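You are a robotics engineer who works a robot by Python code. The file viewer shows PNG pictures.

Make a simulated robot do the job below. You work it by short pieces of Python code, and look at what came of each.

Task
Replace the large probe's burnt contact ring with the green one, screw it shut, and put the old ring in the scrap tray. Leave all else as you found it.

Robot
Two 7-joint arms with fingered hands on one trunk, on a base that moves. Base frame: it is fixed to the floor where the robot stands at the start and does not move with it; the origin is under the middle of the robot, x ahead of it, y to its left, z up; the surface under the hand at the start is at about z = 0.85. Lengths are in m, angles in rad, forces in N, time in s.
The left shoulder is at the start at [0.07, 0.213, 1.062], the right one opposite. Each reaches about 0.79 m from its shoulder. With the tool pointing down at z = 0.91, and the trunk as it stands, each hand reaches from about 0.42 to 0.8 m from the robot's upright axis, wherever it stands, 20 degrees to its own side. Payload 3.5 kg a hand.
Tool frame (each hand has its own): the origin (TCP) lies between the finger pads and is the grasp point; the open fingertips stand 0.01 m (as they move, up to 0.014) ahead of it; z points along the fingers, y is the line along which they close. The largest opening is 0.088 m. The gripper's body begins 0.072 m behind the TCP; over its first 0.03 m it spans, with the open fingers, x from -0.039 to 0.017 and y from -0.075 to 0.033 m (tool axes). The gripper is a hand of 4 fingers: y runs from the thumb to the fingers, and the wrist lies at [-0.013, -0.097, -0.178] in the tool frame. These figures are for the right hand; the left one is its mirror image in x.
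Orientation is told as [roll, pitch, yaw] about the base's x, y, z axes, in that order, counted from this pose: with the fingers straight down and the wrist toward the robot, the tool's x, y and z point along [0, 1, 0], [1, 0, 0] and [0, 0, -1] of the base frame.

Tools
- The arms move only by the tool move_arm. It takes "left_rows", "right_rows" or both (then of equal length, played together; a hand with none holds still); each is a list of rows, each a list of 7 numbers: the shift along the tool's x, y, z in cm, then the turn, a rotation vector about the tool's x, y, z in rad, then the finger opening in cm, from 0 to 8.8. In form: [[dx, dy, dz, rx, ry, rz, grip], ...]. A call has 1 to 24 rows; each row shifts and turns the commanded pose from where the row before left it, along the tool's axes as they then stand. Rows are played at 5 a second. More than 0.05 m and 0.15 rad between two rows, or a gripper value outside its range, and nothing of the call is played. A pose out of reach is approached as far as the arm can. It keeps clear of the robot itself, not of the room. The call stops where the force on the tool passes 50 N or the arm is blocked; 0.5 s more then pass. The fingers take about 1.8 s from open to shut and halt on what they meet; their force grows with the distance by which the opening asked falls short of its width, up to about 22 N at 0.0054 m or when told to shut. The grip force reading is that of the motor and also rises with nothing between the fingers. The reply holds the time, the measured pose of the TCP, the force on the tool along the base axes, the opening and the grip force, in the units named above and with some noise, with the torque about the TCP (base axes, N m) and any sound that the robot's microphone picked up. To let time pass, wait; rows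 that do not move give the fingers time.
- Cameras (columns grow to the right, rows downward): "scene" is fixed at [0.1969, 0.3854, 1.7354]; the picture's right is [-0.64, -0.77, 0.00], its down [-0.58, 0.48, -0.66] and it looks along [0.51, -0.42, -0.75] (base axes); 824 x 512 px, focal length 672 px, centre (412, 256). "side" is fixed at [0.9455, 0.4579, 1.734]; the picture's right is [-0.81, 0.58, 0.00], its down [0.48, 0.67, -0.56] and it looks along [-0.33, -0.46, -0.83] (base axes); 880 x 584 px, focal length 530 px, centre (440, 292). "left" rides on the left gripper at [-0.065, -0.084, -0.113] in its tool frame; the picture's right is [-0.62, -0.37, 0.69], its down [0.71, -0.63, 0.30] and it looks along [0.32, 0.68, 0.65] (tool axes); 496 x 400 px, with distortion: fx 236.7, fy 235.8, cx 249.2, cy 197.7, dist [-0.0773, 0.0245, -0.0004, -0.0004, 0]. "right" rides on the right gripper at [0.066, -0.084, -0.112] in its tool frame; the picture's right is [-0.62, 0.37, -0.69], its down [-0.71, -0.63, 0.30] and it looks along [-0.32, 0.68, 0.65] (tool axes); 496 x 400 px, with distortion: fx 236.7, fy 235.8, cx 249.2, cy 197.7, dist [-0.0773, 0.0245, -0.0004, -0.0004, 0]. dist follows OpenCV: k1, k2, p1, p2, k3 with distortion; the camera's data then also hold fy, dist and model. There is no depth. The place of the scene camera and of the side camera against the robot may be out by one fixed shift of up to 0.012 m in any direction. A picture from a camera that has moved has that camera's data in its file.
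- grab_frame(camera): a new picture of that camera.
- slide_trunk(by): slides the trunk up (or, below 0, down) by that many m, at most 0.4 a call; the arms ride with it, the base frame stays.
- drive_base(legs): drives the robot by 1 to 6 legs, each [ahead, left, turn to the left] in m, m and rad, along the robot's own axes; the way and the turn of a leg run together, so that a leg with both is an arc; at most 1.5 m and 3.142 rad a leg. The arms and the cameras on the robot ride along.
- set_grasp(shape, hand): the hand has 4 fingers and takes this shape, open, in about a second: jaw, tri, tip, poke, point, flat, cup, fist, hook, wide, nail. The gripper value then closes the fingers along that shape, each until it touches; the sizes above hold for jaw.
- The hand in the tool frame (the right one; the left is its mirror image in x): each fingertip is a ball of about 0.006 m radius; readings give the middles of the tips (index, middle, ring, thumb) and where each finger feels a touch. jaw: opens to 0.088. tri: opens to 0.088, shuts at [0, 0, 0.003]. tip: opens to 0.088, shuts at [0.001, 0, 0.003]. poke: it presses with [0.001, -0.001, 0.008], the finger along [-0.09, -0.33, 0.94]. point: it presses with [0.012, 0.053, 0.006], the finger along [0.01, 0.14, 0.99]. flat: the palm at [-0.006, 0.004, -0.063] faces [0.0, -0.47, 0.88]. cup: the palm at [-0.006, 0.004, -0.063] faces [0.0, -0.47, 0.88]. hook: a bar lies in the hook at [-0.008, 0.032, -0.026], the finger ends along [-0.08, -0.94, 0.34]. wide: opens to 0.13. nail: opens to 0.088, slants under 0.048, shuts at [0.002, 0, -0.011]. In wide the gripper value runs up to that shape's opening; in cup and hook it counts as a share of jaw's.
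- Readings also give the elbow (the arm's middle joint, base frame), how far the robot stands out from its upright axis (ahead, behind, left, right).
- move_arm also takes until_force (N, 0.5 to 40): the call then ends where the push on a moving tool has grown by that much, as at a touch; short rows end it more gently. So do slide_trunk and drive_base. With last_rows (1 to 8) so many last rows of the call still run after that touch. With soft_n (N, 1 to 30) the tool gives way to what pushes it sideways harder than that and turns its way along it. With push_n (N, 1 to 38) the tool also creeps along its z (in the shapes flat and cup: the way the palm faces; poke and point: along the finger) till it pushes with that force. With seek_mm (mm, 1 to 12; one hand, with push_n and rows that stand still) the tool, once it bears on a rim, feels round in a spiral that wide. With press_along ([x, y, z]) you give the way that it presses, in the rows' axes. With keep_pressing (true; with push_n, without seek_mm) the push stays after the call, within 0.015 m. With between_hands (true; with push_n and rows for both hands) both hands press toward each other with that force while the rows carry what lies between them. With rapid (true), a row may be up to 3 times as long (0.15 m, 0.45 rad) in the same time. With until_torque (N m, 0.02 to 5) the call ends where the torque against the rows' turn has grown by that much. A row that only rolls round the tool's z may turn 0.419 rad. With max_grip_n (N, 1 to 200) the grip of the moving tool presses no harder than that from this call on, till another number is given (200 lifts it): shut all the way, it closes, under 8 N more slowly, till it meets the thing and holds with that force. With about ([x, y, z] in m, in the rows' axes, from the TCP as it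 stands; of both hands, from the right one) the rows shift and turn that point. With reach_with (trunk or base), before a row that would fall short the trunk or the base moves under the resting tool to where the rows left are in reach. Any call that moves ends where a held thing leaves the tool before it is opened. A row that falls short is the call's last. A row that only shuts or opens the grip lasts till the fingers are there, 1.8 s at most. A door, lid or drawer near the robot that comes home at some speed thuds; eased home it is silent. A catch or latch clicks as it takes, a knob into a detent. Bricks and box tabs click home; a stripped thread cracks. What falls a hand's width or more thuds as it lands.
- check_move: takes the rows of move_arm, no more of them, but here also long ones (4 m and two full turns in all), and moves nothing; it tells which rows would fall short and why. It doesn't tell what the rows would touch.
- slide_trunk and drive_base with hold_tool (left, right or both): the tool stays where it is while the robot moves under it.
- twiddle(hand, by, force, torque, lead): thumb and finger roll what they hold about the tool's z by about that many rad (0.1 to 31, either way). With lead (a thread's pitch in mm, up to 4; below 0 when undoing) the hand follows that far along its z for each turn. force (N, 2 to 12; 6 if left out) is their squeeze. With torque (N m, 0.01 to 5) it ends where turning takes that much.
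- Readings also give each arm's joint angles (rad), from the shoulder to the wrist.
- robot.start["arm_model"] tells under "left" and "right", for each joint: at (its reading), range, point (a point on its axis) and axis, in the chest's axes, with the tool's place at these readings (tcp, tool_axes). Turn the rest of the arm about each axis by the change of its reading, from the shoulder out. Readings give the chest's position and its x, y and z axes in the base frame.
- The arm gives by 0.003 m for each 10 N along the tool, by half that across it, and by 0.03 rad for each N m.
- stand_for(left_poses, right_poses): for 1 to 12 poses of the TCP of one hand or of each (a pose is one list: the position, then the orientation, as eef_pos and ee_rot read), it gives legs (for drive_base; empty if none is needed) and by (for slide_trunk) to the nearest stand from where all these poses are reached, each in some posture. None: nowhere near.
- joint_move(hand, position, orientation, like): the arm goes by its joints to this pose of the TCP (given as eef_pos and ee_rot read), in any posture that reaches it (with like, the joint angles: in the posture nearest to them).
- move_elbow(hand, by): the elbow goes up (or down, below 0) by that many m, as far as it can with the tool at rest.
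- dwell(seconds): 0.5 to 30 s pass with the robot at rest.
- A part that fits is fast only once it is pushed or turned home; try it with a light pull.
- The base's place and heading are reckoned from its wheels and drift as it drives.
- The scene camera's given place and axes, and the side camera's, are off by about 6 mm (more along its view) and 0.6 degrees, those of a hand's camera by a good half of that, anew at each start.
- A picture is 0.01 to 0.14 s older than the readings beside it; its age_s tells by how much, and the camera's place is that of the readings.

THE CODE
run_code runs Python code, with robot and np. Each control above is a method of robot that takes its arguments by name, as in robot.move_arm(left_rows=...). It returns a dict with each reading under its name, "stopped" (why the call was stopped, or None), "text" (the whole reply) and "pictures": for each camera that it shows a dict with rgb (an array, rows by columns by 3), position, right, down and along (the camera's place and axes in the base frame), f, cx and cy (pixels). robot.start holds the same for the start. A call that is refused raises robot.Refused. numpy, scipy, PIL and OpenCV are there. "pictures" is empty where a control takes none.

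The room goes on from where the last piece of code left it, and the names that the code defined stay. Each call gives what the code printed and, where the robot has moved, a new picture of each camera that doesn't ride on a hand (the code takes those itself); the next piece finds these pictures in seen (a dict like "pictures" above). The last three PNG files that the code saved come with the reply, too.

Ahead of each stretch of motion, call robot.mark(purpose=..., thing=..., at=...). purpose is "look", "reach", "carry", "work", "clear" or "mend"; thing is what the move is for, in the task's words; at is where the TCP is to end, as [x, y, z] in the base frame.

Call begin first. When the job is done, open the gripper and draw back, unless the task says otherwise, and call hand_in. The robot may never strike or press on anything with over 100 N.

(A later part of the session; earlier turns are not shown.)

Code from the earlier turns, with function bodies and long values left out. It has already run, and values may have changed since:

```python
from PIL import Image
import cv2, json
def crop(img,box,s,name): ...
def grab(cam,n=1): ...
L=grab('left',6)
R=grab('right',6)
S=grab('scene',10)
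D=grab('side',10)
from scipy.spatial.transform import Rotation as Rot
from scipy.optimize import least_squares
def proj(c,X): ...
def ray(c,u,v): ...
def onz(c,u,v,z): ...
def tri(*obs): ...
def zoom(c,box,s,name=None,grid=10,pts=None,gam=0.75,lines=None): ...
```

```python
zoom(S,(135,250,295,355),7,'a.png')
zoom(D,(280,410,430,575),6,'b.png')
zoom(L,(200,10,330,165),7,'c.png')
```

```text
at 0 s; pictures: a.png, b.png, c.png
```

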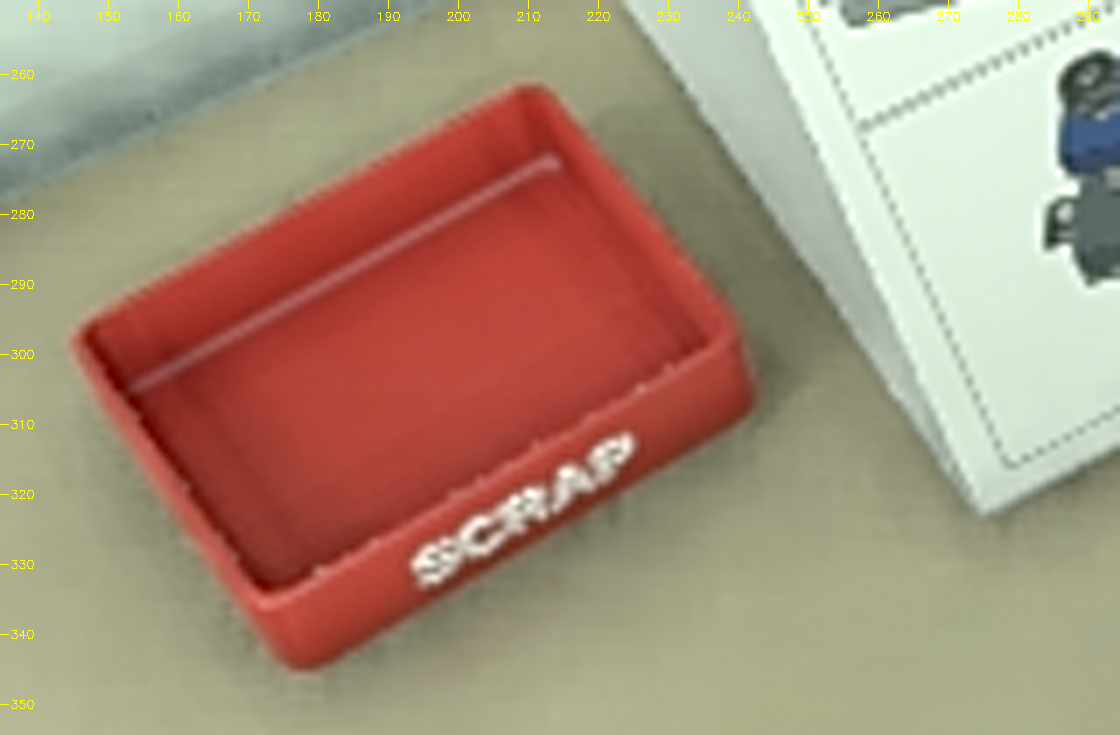

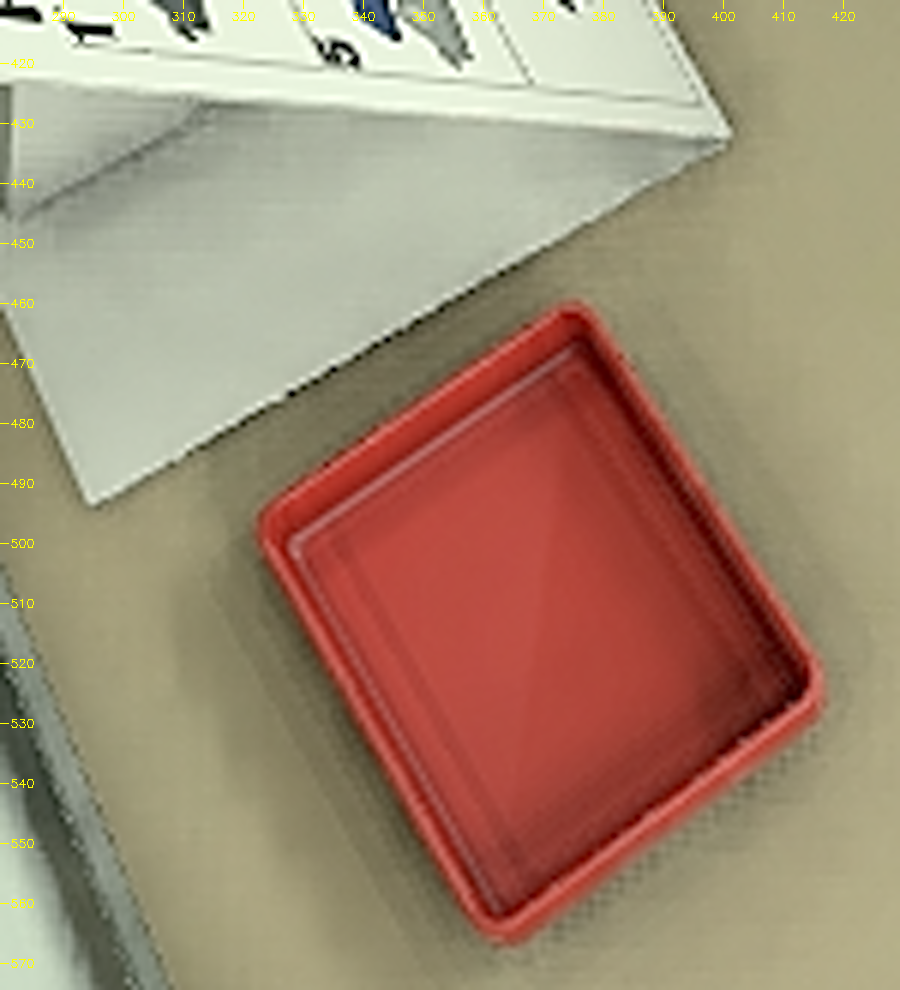

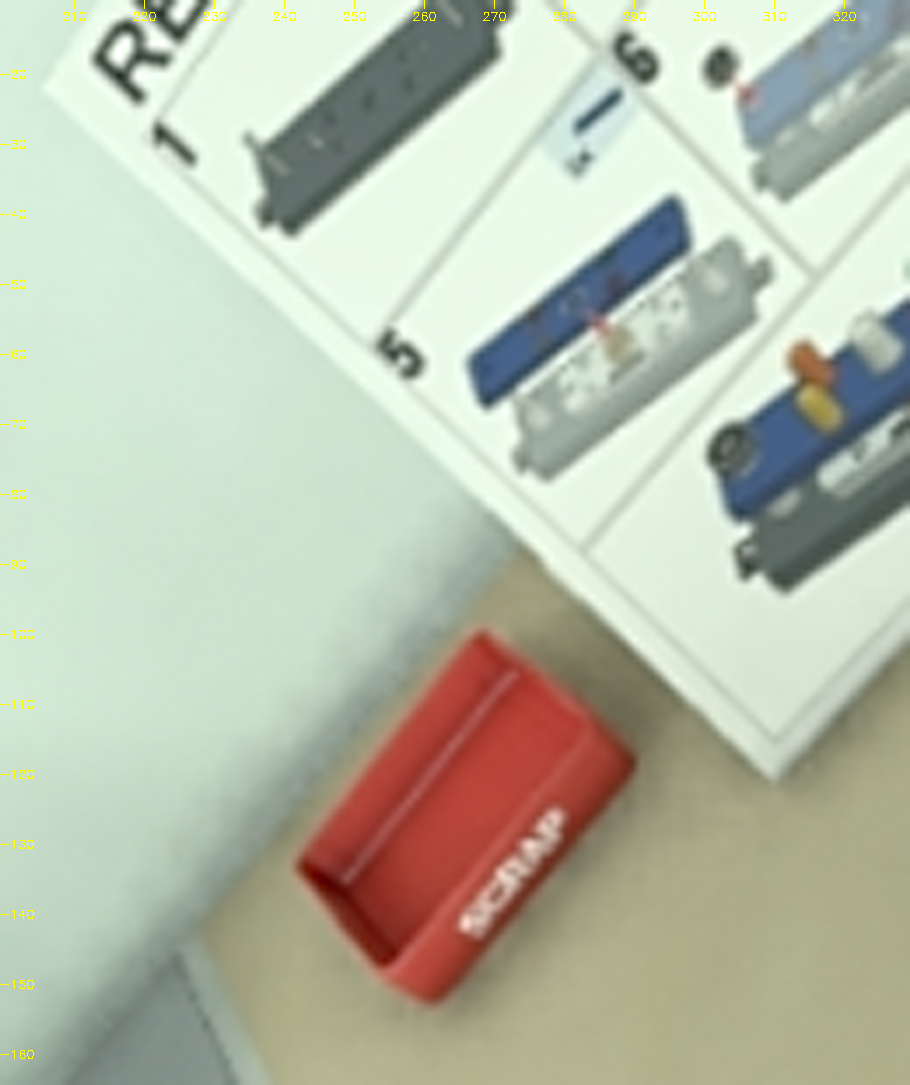

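```python
zoom(S,(505,195,645,340),7,'a.png')
zoom(D,(370,135,480,230),9,'b.png')
zoom(R,(150,160,400,400),4,'c.png')
```

```text
at 0 s; pictures: a.png, b.png, c.png
```

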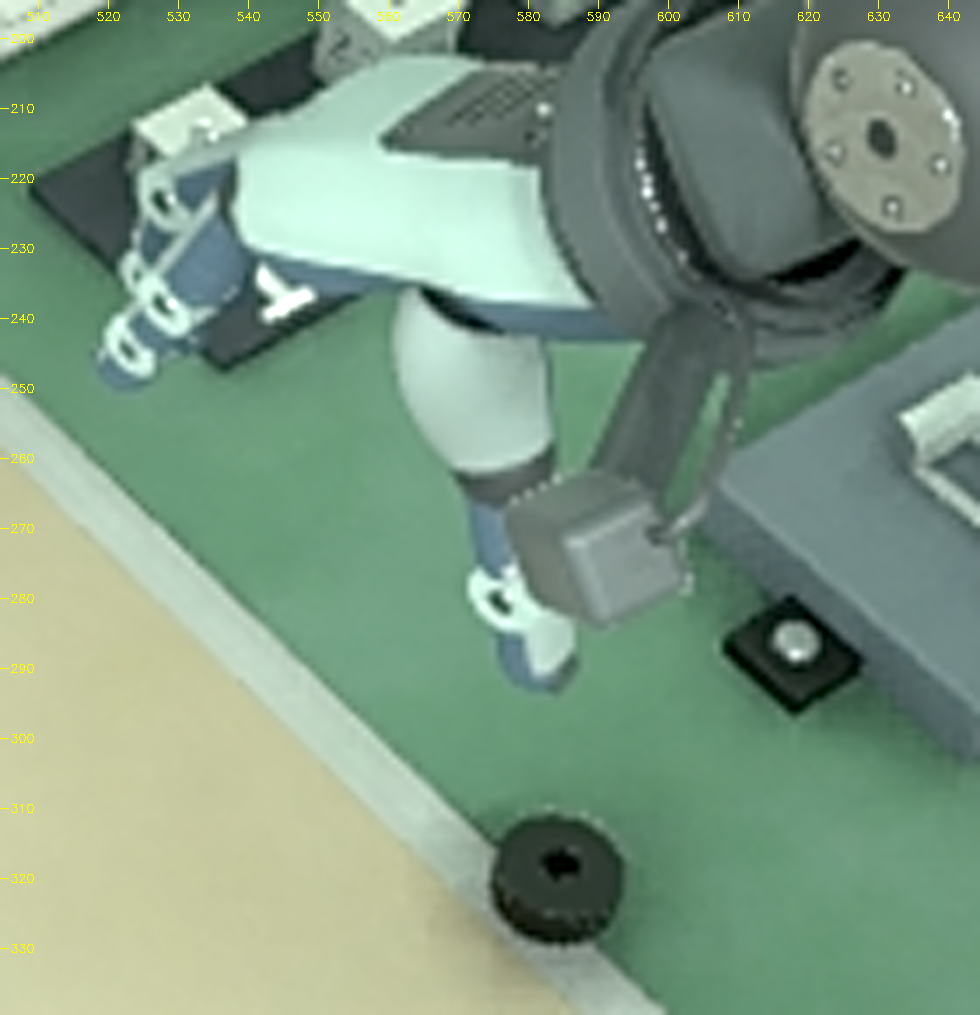

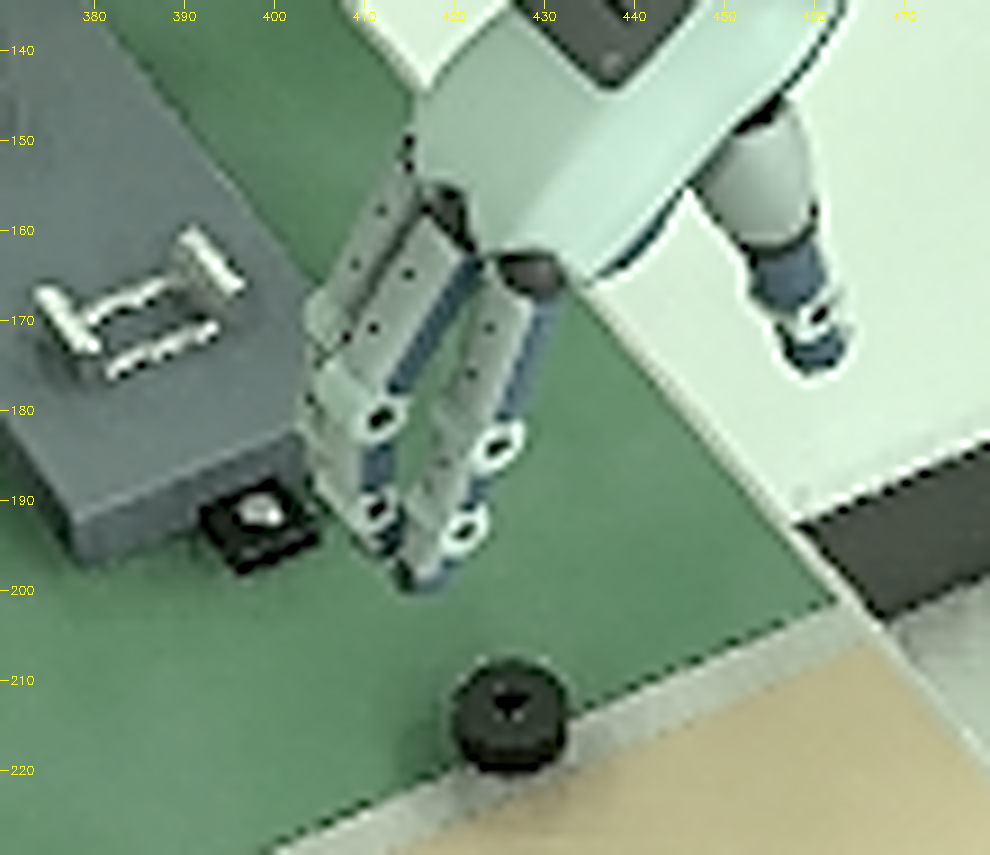

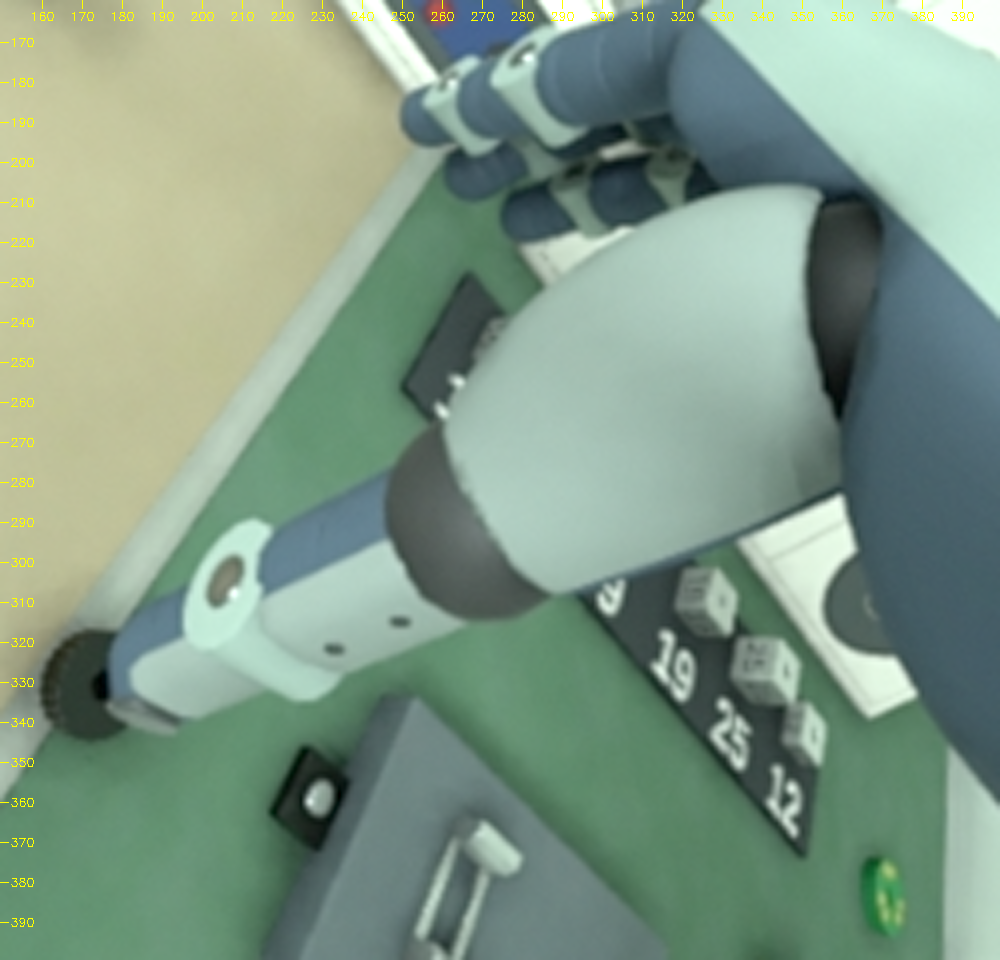

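```python
R0=np.array([[0,1,0],[1,0,0],[0,0,-1.]]).T
def Rtool(rpy): return Rot.from_euler('xyz',rpy).as_matrix()@R0
st=robot.start
def tips(r,h): return np.array(r[h+'_eef_pos'])+np.array(r[h+'_fingertips'])@Rtool(r[h+'_ee_rot']).T
print(proj(R,tips(st,'right')),proj(L,tips(st,'left')),proj(S,tips(st,'right')),proj(D,tips(st,'right')),proj(D,tips(st,'left')),proj(S,tips(st,'left')),sep='\n')
zoom(L,(195,160,330,340),6,'a.png',pts=proj(L,tips(st,'left')))
zoom(R,(165,160,300,350),6,'b.png',pts=proj(R,tips(st,'right')))
```

```text
[[258.6512 189.7653]
 [270.045  200.6242]
 [281.7383 211.7817]
 [199.9244 309.755 ]]
[[239.2505 192.8717]
 [229.5856 204.1851]
 [216.7558 215.5294]
 [296.7059 315.5548]]
[[510.6878 260.0849]
 [516.8579 254.4386]
 [524.0889 248.8864]
 [566.1789 301.4984]]
[[421.3429 201.2525]
 [416.2806 196.9686]
 [412.2431 191.5705]
 [463.4474 177.1413]]
[[616.5798 301.729 ]
 [622.9195 309.7685]
 [631.7231 315.7866]
 [668.7945 269.4779]]
[[287.1066 418.0524]
 [274.5947 425.6049]
 [261.718  432.9905]
 [341.2426 496.7309]]
at 0 s; pictures: a.png, b.png
```

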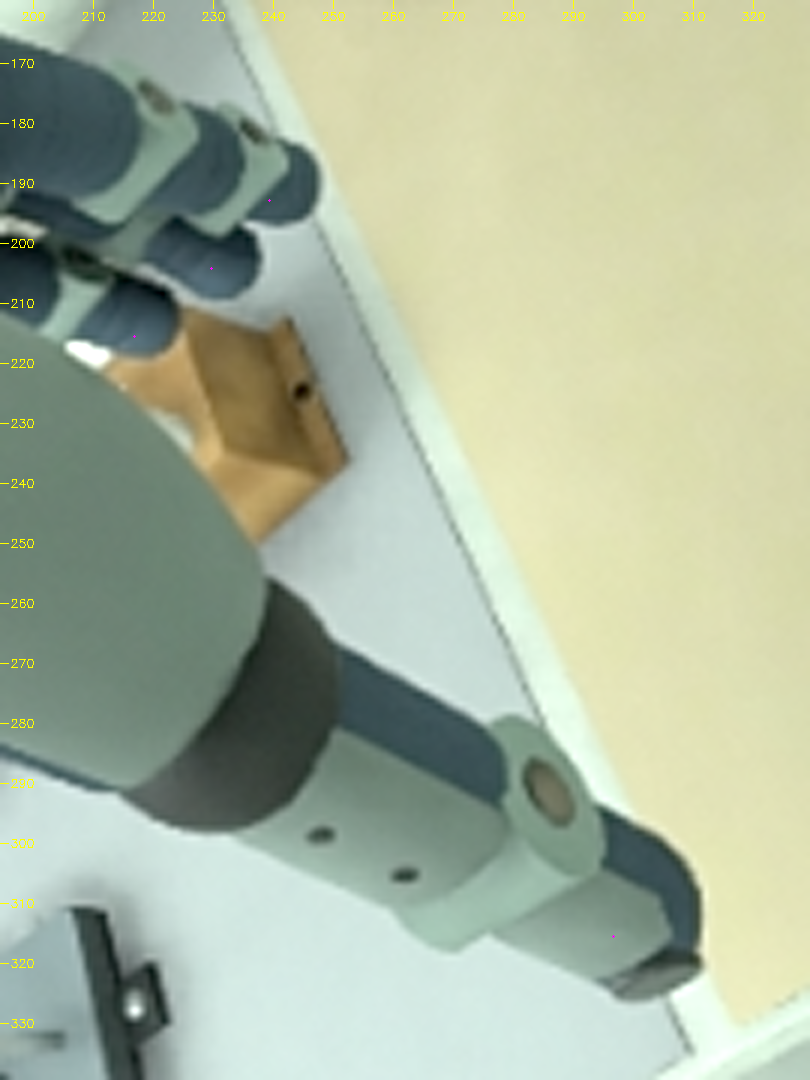

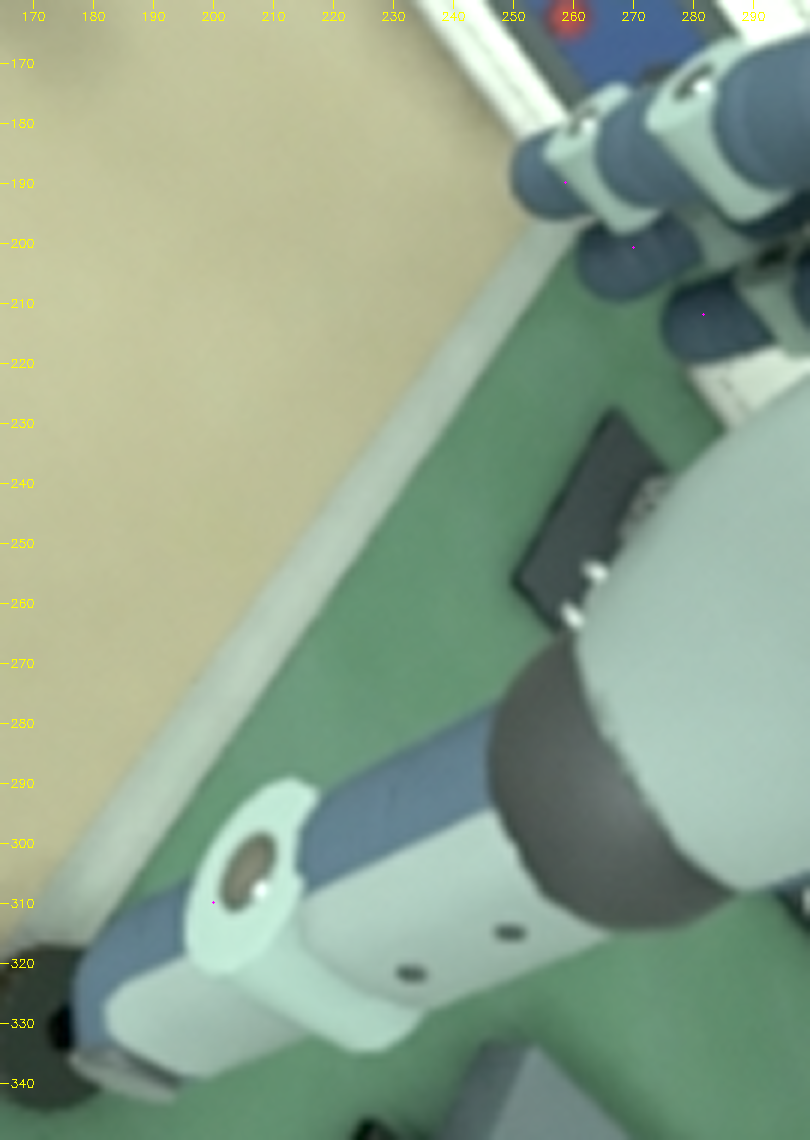

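```python
print(robot.grab_frame(camera='left').keys())
def adj(c,p):
    # p: shift along right,down,along (m), rotation vector about them
    B=np.stack([c['right'],c['down'],c['along']],1)
    U,_,Vt=np.linalg.svd(B);B=U@Vt
    B2=B@Rot.from_rotvec(p[3:6]).as_matrix()
    d=dict(c); d['position']=np.array(c['position'])+B@p[:3]
    d['right'],d['down'],d['along']=B2.T
    return d
NOM=np.array([[0.005,0.049,0.002],[-0.009,0.0502,0.003],[-0.023,0.05,0],[0,-0.05,0.001]])
tR=np.array(st['right_eef_pos'])+NOM@Rtool(st['right_ee_rot']).T
tL=np.array(st['left_eef_pos'])+(NOM*[-1,1,1])@Rtool(st['left_ee_rot']).T
views={'S':('scene',S),'D':('side',D),'L':('left',L),'R':('right',R)}
obs={
'ball':{'S':(392.8,337.8),'D':(494.7,285.5),'L':(383.5,83.3)},
'captop':{'S':(393.8,355.5),'D':(492.3,299.8),'L':(394,104.5)},
'bolt1':{'S':(420.8,384.6),'L':(438.5,126.5),'R':(25.5,111.5)},
'bolt2':{'D':(500,350.6),'L':(391.4,165.7)},
'knob1':{'S':(475.6,351.4),'D':(449.4,278.6),'R':(94.5,187.5)},
'knob2':{'S':(584.5,317.7),'D':(426.1,212.4)},
'barA':{'S':(425.3,288.2),'D':(391.2,302.6),'L':(425.2,38.8),'R':(177.8,133.8)},
'barB':{'S':(437.6,299.6),'D':(403.8,294.5),'L':(441.8,41.5),'R':(164.5,143.7)},
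'h1':{'S':(419.2,316.8),'L':(424.1,67.2),'R':(140.2,125)},
'h2':{'S':(407.1,325),'L':(412.3,79.6),'R':(126.2,110)},
'green':{'S':(710.5,134.4),'D':(261,110.7),'R':(372,383)},
'screw':{'S':(618.1,285.9),'D':(398.5,191),'R':(229.2,359)},
'cardBL':{'S':(278.8,316.1),'D':(396.3,426.8),'L':(309.7,115.5)},
'cardc':{'S':(257.4,267.8),'D':(368.3,423.5),'L':(282.8,88)},
'plateA':{'S':(508.7,221.5),'R':(266.5,227.3)},
'plateB':{'S':(536.7,247.5),'R':(249.8,255.8)},
'plateC':{'D':(284,130.3),'R':(350.7,373.7)},
'trayA':{'S':(211,262),'D':(323,496.5),'L':(268.2,100)},
'trayB':{'S':(145.8,298),'D':(362.5,564),'L':(242.3,133)},
'trayC':{'S':(172.3,335.7),'D':(415.7,523),'L':(255.3,148)},
}
known=[('R',tR[0],(256.5,189)),('R',tR[1],(267.7,202.5)),('R',tR[2],(281.7,213)),('R',tR[3],(189.5,325.5)),
('L',tL[0],(241,190)),('L',tL[1],(231,202.5)),('L',tL[2],(218,212.5)),('L',tL[3],(300.5,311)),
('S',tR[3],(580.5,288.3)),('S',tR[0],(522.5,246)),('D',tR[3],(459.7,172.5)),('D',tR[0],(416.3,196.8))]
cams=['scene','side','left','right']
def bundle(views,obs,known,verbose=True,extra=None):
    names=list(obs)
    X0=np.array([tri(*[(views[v][1],*uv) for v,uv in obs[n].items()])[0] for n in names])
    def unpack(x): return {c:x[6*i:6*i+6] for i,c in enumerate(cams)},x[24:].reshape(-1,3)
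    def res(x,show=False):
        cp,X=unpack(x); r=[]
        V={v:adj(c,cp[k]) for v,(k,c) in views.items()}
        for n,Xi in zip(names,X):
            for v,uv in obs[n].items():
                e=proj(V[v],Xi)-uv; r+=list(e/0.5)
                if show and np.abs(e).max()>0.8: print(n,v,e)
        for v,Xi,uv in known:
            e=proj(V[v],Xi)-uv; r+=list(e/1.3)
            if show: print('tip',v,e)
        for c in cams:
            s=[0.009,0.009,0.018,0.01,0.01,0.01] if c in('scene','side') else [0.003,0.003,0.008,0.006,0.006,0.006]
            r+=list(cp[c]/s)
        if extra: r+=extra(dict(zip(names,X)))
        return np.array(r)
    sol=least_squares(res,np.r_[np.zeros(24),X0.ravel()],loss='soft_l1',x_scale=0.01)
    res(sol.x,verbose)
    cp,X=unpack(sol.x)
    return cp,dict(zip(names,X))
extra=lambda X:list((X['ball']-X['captop'])[:2]/0.0005)+[(X['bolt1'][2]-X['bolt2'][2])/0.0005,(X['barA'][2]-X['barB'][2])/0.0005,(X['trayA'][2]-X['trayB'][2])/0.001,(X['plateA'][2]-X['plateC'][2])/0.001,(X['knob1'][2]-X['knob2'][2])/0.0005]
CP,XX=bundle(views,obs,known,extra=extra)
for k in CP: print(k,CP[k])
for k in XX: print(k,XX[k])
```

```text
dict_keys(['stopped', 'text', 'taken', 'pictures'])
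tip R [0.3025 0.0369]
tip R [-0.1191 -0.618 ]
tip R [-0.5948  0.7745]
tip R [ 0.7187 -0.6979]
tip L [0.3819 0.4951]
tip L [ 0.3195 -0.2462]
tip L [0.7014 0.6667]
tip L [-0.9766  0.113 ]
tip S [ 0.3135 -0.8316]
tip S [ 0.6961 -0.0707]
tip D [ 0.6903 -0.3571]
tip D [ 1.5782 -0.0392]
scene [-0.0017  0.0102  0.012  -0.009  -0.0149  0.0021]
side [ 0.0047  0.0016  0.0045 -0.0056  0.0012 -0.0012]
left [-0.0021  0.0019 -0.001   0.0004  0.0017 -0.0032]
right [ 0.0024 -0.0011  0.0128 -0.0039  0.0003 -0.0053]
ball [0.5847 0.115  1.0182]
captop [0.5849 0.115  0.9766]
bolt1 [0.5816 0.0729 0.8618]
bolt2 [0.5886 0.1572 0.8618]
knob1 [ 0.5709 -0.0247  0.8656]
knob2 [ 0.5088 -0.1962  0.8656]
barA [ 0.7007 -0.0351  0.8819]
barB [ 0.6711 -0.0353  0.882 ]
h1 [0.6702 0.0027 0.8714]
h2 [0.6701 0.0269 0.8713]
green [ 0.6514 -0.7317  0.8588]
screw [ 0.519  -0.2909  0.8586]
cardBL [0.8206 0.1667 0.8574]
cardc [0.8638 0.1629 0.9337]
plateA [ 0.7403 -0.2617  0.8512]
plateB [ 0.6629 -0.2518  0.8556]
plateC [ 0.6349 -0.6381  0.8512]
trayA [0.9751 0.1992 0.8736]
trayB [0.9736 0.3149 0.8738]
trayC [0.8802 0.314  0.874 ]
at 0 s; pictures: none, as the robot has not moved
```

```python
Sa,Da,La,Ra=adj(S,CP['scene']),adj(D,CP['side']),adj(L,CP['left']),adj(R,CP['right'])
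def circ(c,z,r,n=48):
    t=np.linspace(0,2*np.pi,n,endpoint=False)
    return np.stack([c[0]+r*np.cos(t),c[1]+r*np.sin(t),np.full(n,z)],1)
PA=np.array([0.5849,0.115])
model=np.vstack([circ(PA,0.9766,0.023),circ(PA,0.925,0.024),circ(PA,0.89,0.0235),circ(PA,0.85,0.054)])
zoom(La,(360,70,470,190),9,'a.png',pts=proj(La,model))
zoom(Da,(445,270,535,370),10,'b.png',pts=proj(Da,model))
zoom(Ra,(0,0,90,140),7,'c.png',pts=proj(Ra,model))
AM=robot.start['arm_model']
def fk(h,q,full=False):
    m=AM[h];Rm=np.eye(3);t=np.zeros(3);pts=[];axs=[]
    for i in range(7):
        p=np.array(m['point'][i]);a=np.array(m['axis'][i]);a=a/np.linalg.norm(a)
        pts.append(Rm@p+t);axs.append(Rm@a)
        Ri=Rot.from_rotvec(a*(q[i]-m['at'][i])).as_matrix()
        t=t+Rm@(p-Ri@p);Rm=Rm@Ri
    P_=Rm@np.array(m['tcp'])+t; Rt=Rm@np.array(m['tool_axes']).T
    return (P_,Rt,np.array(pts),np.array(axs)) if full else (P_,Rt)
print(fk('left',st['left_joint angles']))
for nm,(u,v) in {'edge1':(628,368),'edge2':(505,462),'legfoot':(693,412)}.items(): print(nm,onz(Sa,u,v,0.85),onz(Sa,u,v,0))
for (u,v) in [(530,275),(672,335),(660,368),(625,392),(560,255)]: print('base',onz(Da,u,v,0.25),onz(Da,u,v,0.15))
print('card top L',tri((Sa,195,142),(La,206,22)), 'wall',onz(Sa,100,292,0.85))
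print(robot.stand_for(left_poses=[[0.585,0.115,0.96,0,0,0],[0.92,0.26,0.87,0,0,0],[0.585,0.115,1.08,0,0,0]],right_poses=[[0.651,-0.732,0.86,0,0,-0.5],[0.585,0.115,0.94,0,0,0.6]]))
```

```text
(array([0.4676, 0.2804, 0.0726]), array([[ 0.0008,  1.    ,  0.004 ],
       [ 1.    , -0.0008,  0.0025],
       [ 0.0025,  0.004 , -1.    ]]))
edge1 [ 0.4121 -0.187   0.85  ] [ 0.6211 -0.7475  0.    ]
edge2 [0.423  0.0565 0.85  ] [ 0.6426 -0.2662  0.    ]
legfoot [ 0.3075 -0.2007  0.85  ] [ 0.4143 -0.7746  0.    ]
base [ 0.0731 -0.2216  0.25  ] [ 0.0145 -0.2677  0.15  ]
base [-0.1411  0.2188  0.25  ] [-0.2142  0.2026  0.15  ]
base [-0.0213  0.2751  0.25  ] [-0.0864  0.2627  0.15  ]
base [0.124 0.268 0.25 ] [0.0688 0.2551 0.15  ]
base [-0.0698 -0.2261  0.25  ] [-0.1381 -0.2725  0.15  ]
card top L (array([0.9697, 0.1639, 1.1122]), [0.0007, 0.0007]) wall [1.0555 0.366  0.85  ]
{'stopped': None, 'text': 'legs: [[0.225, 0.0, 0.0]]\nby: -0.1', 'legs': [[0.225, 0.0, 0.0]], 'by': -0.1, 'pictures': {}}
at 0 s; pictures: scene, side, a.png, b.png, c.png
```

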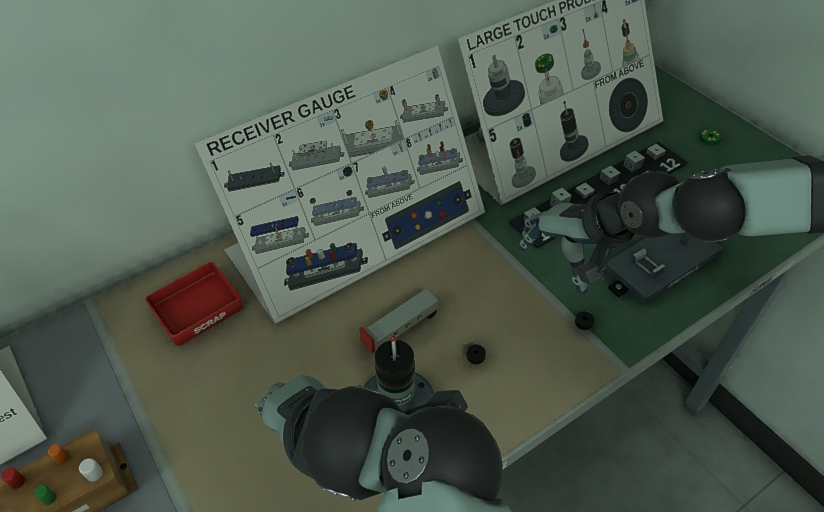

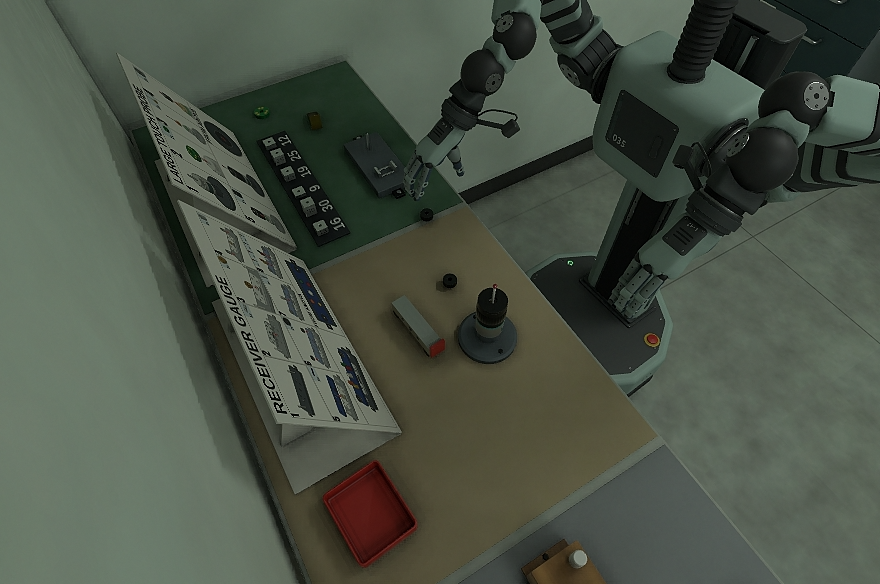

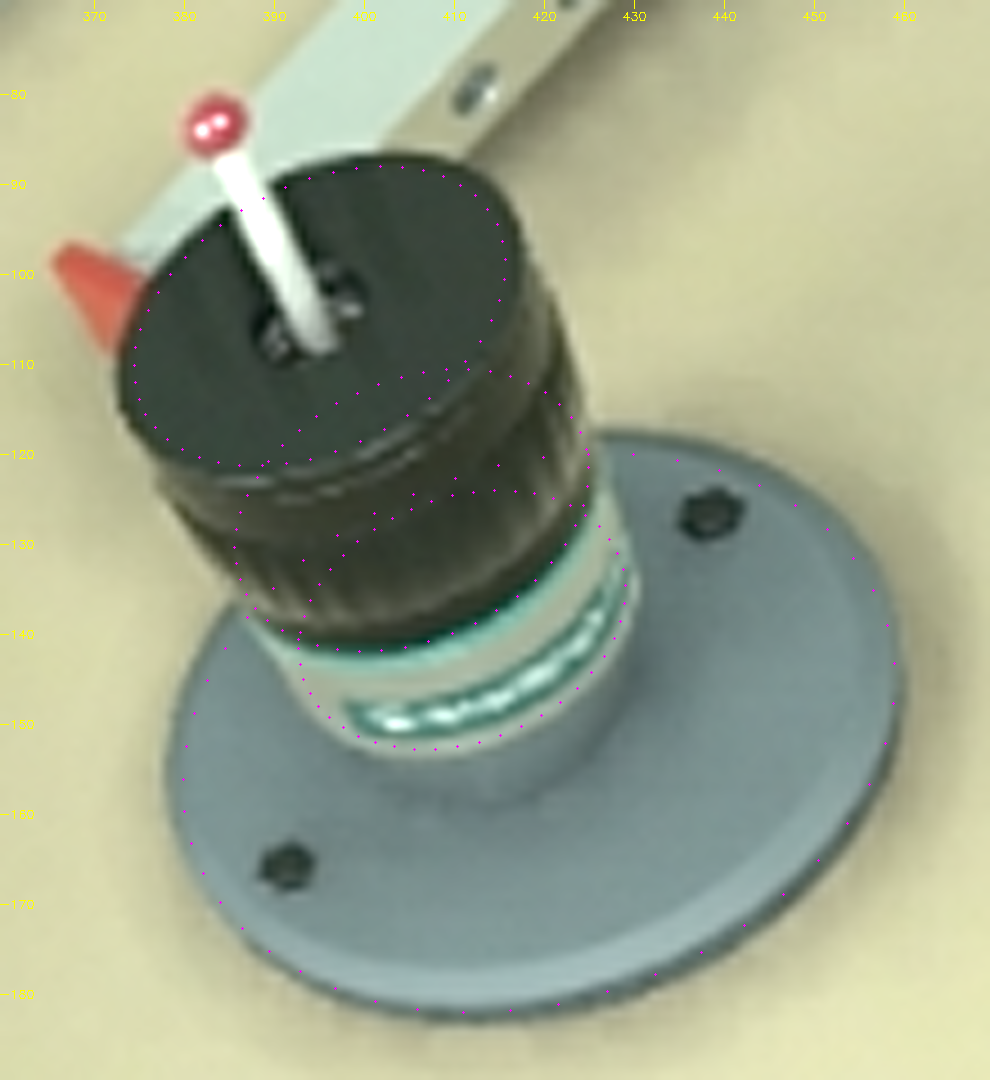

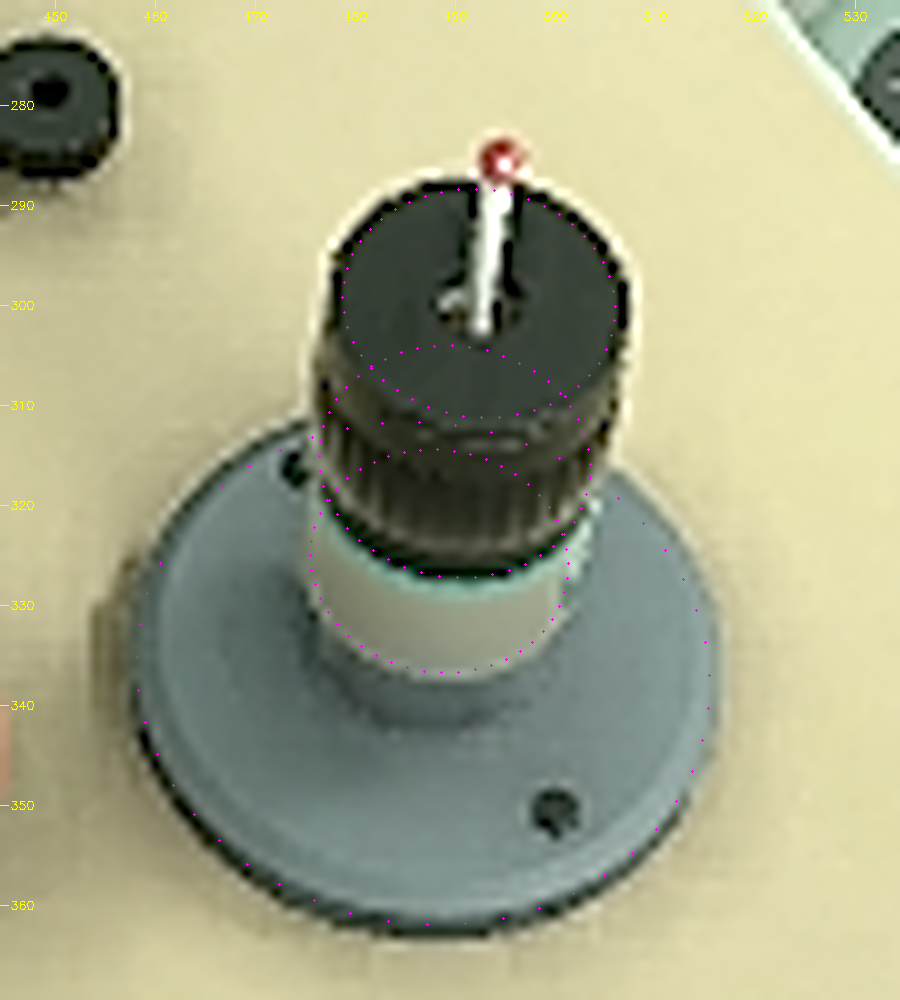

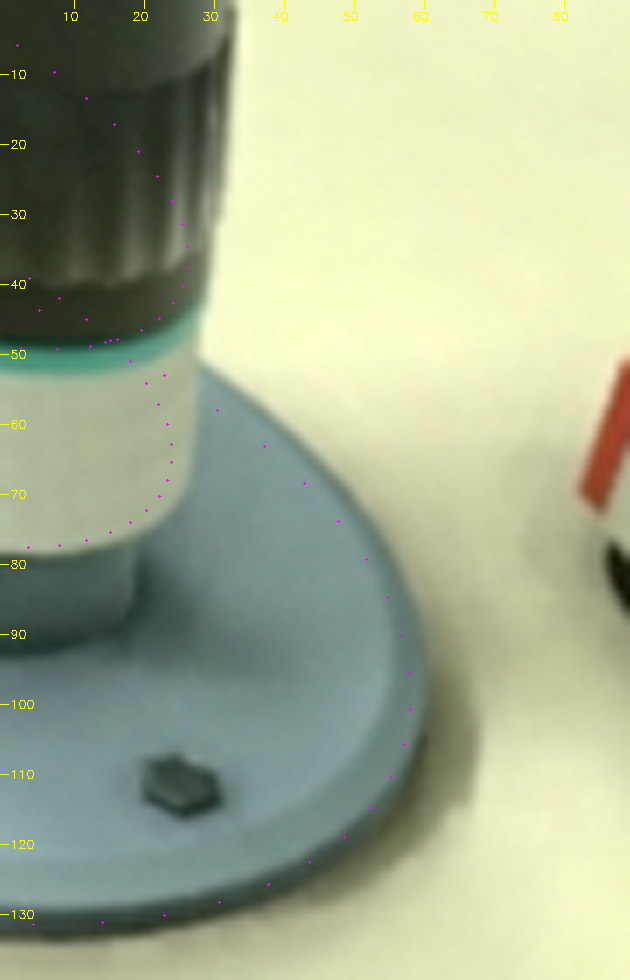

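```python
CMD={h:(np.array(st[h+'_eef_pos']),Rtool(st[h+'_ee_rot'])) for h in('left','right')}
def Ryaw(yaw,pitch=0,roll=0): return Rtool([roll,pitch,yaw])
def rowto(p0,R0_,p1,R1,g):
    return list(R0_.T@(np.array(p1)-p0)*100)+list(Rot.from_matrix(R0_.T@R1).as_rotvec())+[g]
def chk(h,poses,off=(0,0,0),g=6):
    p,Rm=CMD[h];rows=[]
    for q,Rq in poses:
        q=np.array(q)-off
        rows.append([float(x) for x in rowto(p,Rm,q,Rq,g)]);p,Rm=q,Rq
    return robot.check_move(**{h+'_rows':rows})
C=np.array([0.585,0.115,0.965])
r=chk('left',[(C,Ryaw(0))]+[(C,Ryaw(y)) for y in np.arange(0.3,3,0.3)])
print(r)
r=chk('left',[(C,Ryaw(0))]+[(C,Ryaw(-y)) for y in np.arange(0.3,3,0.3)])
print(r['text'])
```

```text
{'stopped': None, 'text': 'left hand would fall short: row 5, 6, 7, 8, 9, 10, 11 (row 5: the arm would meet the other arm; short by 0.0 m and 0.262 rad; no clear posture reaches the last pose from here; it does with the base 0.1 m ahead and 0.0 to the left; it does with the tool turned by [-0.07, -0.524, 0.0] rad about the base axes; with reach_with the robot looks for a place from which the rows are in reach)\nleft fingertips at the last pose, as now bent (base frame): [[0.536, 0.126, 0.964], [0.533, 0.112, 0.963], [0.531, 0.098, 0.966], [0.633, 0.107, 0.965]]', 'left hand would fall short': 'row 5, 6, 7, 8, 9, 10, 11 (row 5: the arm would meet the other arm; short by 0.0 m and 0.262 rad; no clear posture reaches the last pose from here; it does with the base 0.1 m ahead and 0.0 to the left; it does with the tool turned by [-0.07, -0.524, 0.0] rad about the base axes; with reach_with the robot looks for a place from which the rows are in reach)', 'left fingertips at the last pose, as now bent (base frame)': [[0.536, 0.126, 0.964], [0.533, 0.112, 0.963], [0.531, 0.098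, 0.966], [0.633, 0.107, 0.965]], 'pictures': {}}
left hand would fall short: row 9, 10, 11 (row 9: the arm is stretched; short by 0.001 m and 0.14 rad; no clear posture reaches the last pose from here; it does with the base 0.1 m ahead and 0.0 to the left; it does with the tool turned by [0.07, -0.524, 0.0] rad about the base axes; with reach_with the robot looks for a place from which the rows are in reach)
left fingertips at the last pose, as now bent (base frame): [[0.535, 0.112, 0.964], [0.536, 0.098, 0.963], [0.538, 0.084, 0.966], [0.633, 0.121, 0.965]]
at 0 s; pictures: scene, side
```

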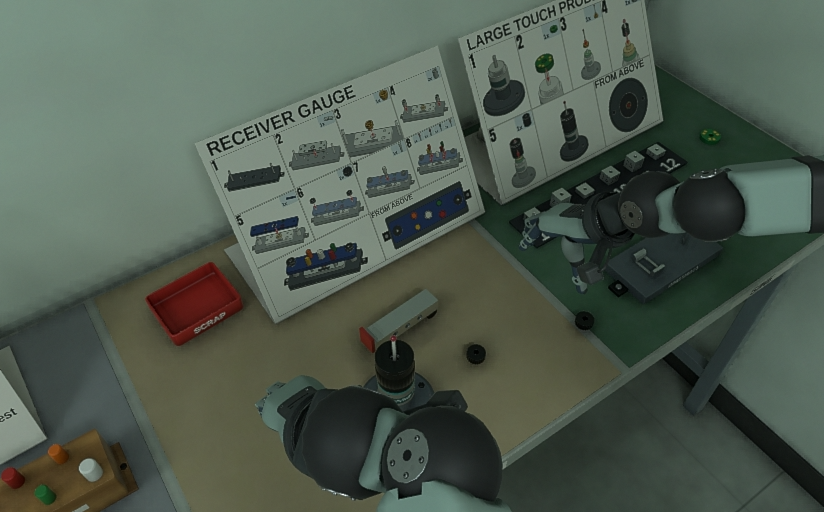

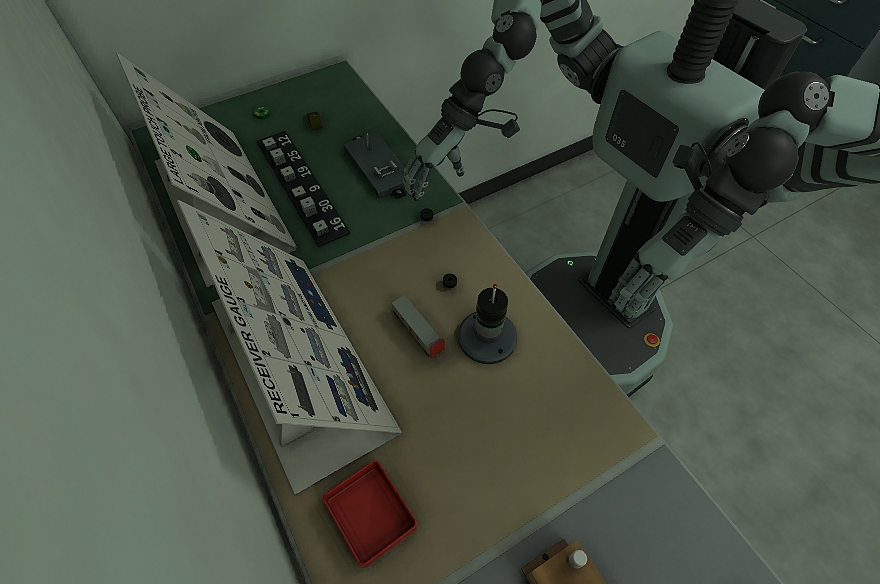

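```python
def short(r):
    t=r['text'].split('\n')[0]; return t[:130]
G=np.array([0.651,-0.732,0.857])
for off in [(0.15,-0.05,0),(0.18,-0.05,0),(0.18,-0.1,0),(0.2,0,0),(0.18,-0.05,0.08)]:
    off=np.array(off);print('==',off)
    print(' ccw',short(chk('left',[(C,Ryaw(-0.3))]+[(C,Ryaw(y)) for y in np.arange(0,2,0.3)],off)))
    print(' cw ',short(chk('left',[(C,Ryaw(-0.3))]+[(C,Ryaw(-y)) for y in np.arange(0.6,3.1,0.3)],off)))
    print(' up ',short(chk('left',[(C,Ryaw(-0.5)),(C+[0,0,0.12],Ryaw(-0.5)),([0.58,0.27,1.0],Ryaw(-0.3)),([0.58,0.27,0.88],Ryaw(-0.3))],off)))
    print(' tray',short(chk('left',[([0.7,0.27,1.0],Ryaw(0)),([0.91,0.26,0.92],Ryaw(0)),([0.91,0.26,0.86],Ryaw(0)),([0.93,0.26,0.86],Ryaw(0))],off)))
    print(' green',short(chk('right',[(G+[0,0,0.1],Ryaw(-0.6)),(G,Ryaw(-0.6)),(G+[0,0,0.1],Ryaw(-0.6)),([0.585,0.115,1.0],Ryaw(0.8)),([0.585,0.115,0.94],Ryaw(0.8))],off)))
```

```text
== [ 0.15 -0.05  0.  ]
 ccw every row is in reach
 cw  every row is in reach
 up  every row is in reach
 tray left hand would fall short: row 2, 3, 4 (row 2: the arm is stretched; short by 0.013 m and 0.0 rad; no clear posture reaches the l
 green every row is in reach
== [ 0.18 -0.05  0.  ]
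 ccw every row is in reach
 cw  every row is in reach
 up  every row is in reach
 tray every row is in reach
 green every row is in reach
== [ 0.18 -0.1   0.  ]
 ccw every row is in reach
 cw  every row is in reach
 up  every row is in reach
 tray left hand would fall short: row 4 (row 4: the arm is stretched; short by 0.012 m and 0.0 rad; no clear posture reaches the last po
 green every row is in reach
== [0.2 0.  0. ]
 ccw every row is in reach
 cw  every row is in reach
 up  every row is in reach
 tray every row is in reach
 green right hand would fall short: row 4, 5 (row 4: the arm would meet the robot's body; short by 0.34 m and 0.559 rad; another posture 
== [ 0.18 -0.05  0.08]
 ccw every row is in reach
 cw  every row is in reach
 up  every row is in reach
 tray left hand would fall short: row 4 (row 4: the arm is stretched; short by 0.009 m and 0.0 rad; the last pose is in reach with the t
 green every row is in reach
at 0 s; pictures: scene, side
```

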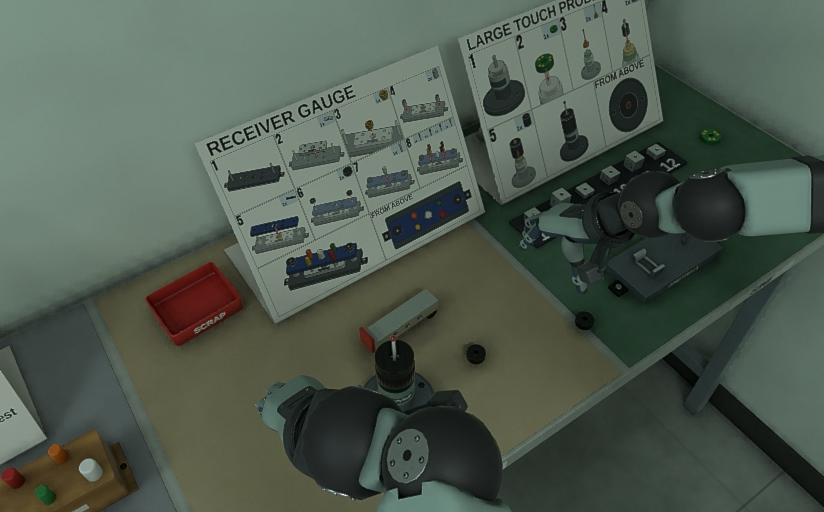

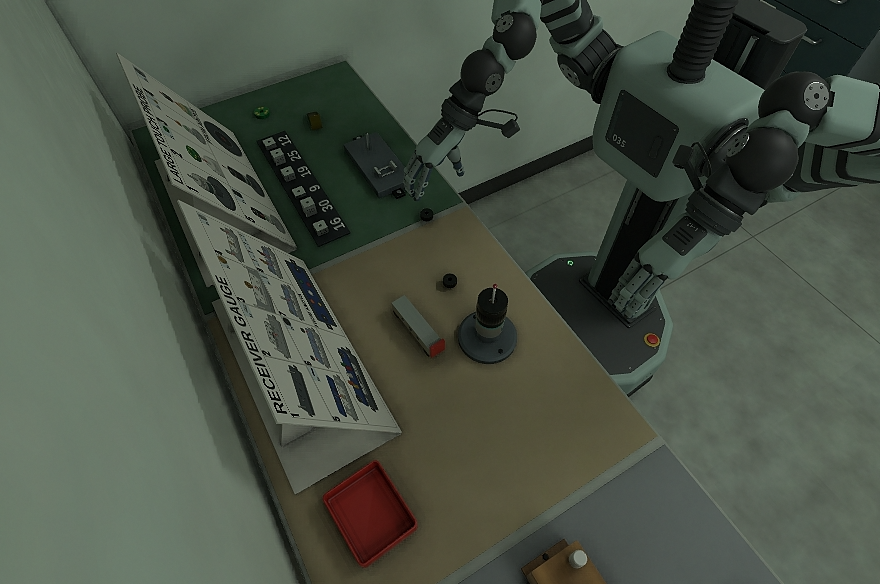

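```python
LAST={}
def show(r,hs=('left','right')):
    LAST['r']=r
    print('t',r.get('time'),'stopped:',r['stopped'])
    for h in hs:
        print(' ',h,{k[len(h)+1:]:v for k,v in r.items() if k.startswith(h+'_') and k[len(h)+1:] not in('elbow',)})
    for k,v in r.items():
        if not k.startswith(('left_','right_')) and k not in('text','pictures','stopped','time','chest axes','stands out','trunk travel left (down, up)'): print('  ',k,v)
robot.mark(purpose='reach',thing="large probe's cap",at=[0.585,0.115,0.967])
r=robot.drive_base(legs=[[0.178,-0.051,0]]);show(r)
r=robot.set_grasp(shape='tri',hand='left');show(r)
r1=r
L1=grab('left',6);R1=grab('right',6);S1=grab('scene',6);D1=grab('side',6)
zoom(L1,(0,0,496,400),2.4,'a.png',grid=50)
zoom(R1,(0,0,496,400),2.4,'b.png',grid=50)
```

```text
t 2.3 stopped: None
  left {'eef_pos': [0.6483, 0.2294, 1.131], 'ee_rot': [-0.002, 0.001, -0.002], 'force': [0.1, -0.1, -0.3], 'ft_torque': [0.0, 0.03, 0.0], 'grip_width': 0.0877, 'finger_force': 0.0, 'shape': 'jaw', 'fingertips': [[-0.0051, 0.0488, 0.002], [0.0086, 0.0504, 0.0033], [0.0229, 0.05, 0.0002], [-0.0002, -0.0502, 0.0006]], 'joint angles': [2.967, 0.714, 0.716, 1.752, 1.168, -0.478, -0.674]}
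  right {'eef_pos': [0.7075, -0.1668, 1.0337], 'ee_rot': [-0.003, 0.002, -0.002], 'force': [-0.4, -0.4, 0.4], 'ft_torque': [0.02, 0.01, -0.01], 'grip_width': 0.0879, 'finger_force': 0.0, 'shape': 'jaw', 'fingertips': [[0.0049, 0.0485, 0.0026], [-0.0089, 0.0502, 0.0022], [-0.0225, 0.0498, -0.0001], [0.0008, -0.0498, 0.0016]], 'joint angles': [2.648, 0.307, 0.794, 1.792, 0.871, -0.272, -0.152]}
   robot x, y, heading [0.171, -0.0485, -0.002]
   chest position [0.1791, -0.0507, 1.0622]
t 3.2 stopped: None
  left {'eef_pos': [0.6488, 0.2296, 1.1307], 'ee_rot': [-0.002, 0.001, -0.002], 'force': [-0.2, 0.0, 0.3], 'ft_torque': [-0.02, -0.01, 0.0], 'grip_width': 0.0863, 'finger_force': 0.1, 'shape': 'tri', 'fingertips': [[-0.0072, 0.0489, 0.0015], [0.0074, 0.05, 0.0026], [0.0211, -0.0058, -0.0445], [-0.0002, -0.0502, 0.0006]], 'joint angles': [2.967, 0.712, 0.716, 1.751, 1.166, -0.478, -0.674]}
  right {'eef_pos': [0.708, -0.1666, 1.0335], 'ee_rot': [-0.003, 0.002, -0.002], 'force': [0.6, -0.7, 0.2], 'ft_torque': [-0.01, 0.0, -0.01], 'grip_width': 0.0879, 'finger_force': 0.2, 'shape': 'jaw', 'fingertips': [[0.0049, 0.0485, 0.0026], [-0.0089, 0.0502, 0.0022], [-0.0225, 0.0498, -0.0001], [0.0008, -0.0498, 0.0016]], 'joint angles': [2.648, 0.307, 0.794, 1.791, 0.871, -0.272, -0.152]}
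   robot x, y, heading [0.171, -0.0485, -0.002]
   chest position [0.1792, -0.0505, 1.0622]
at 3 s; pictures: scene, side, a.png, b.png
```

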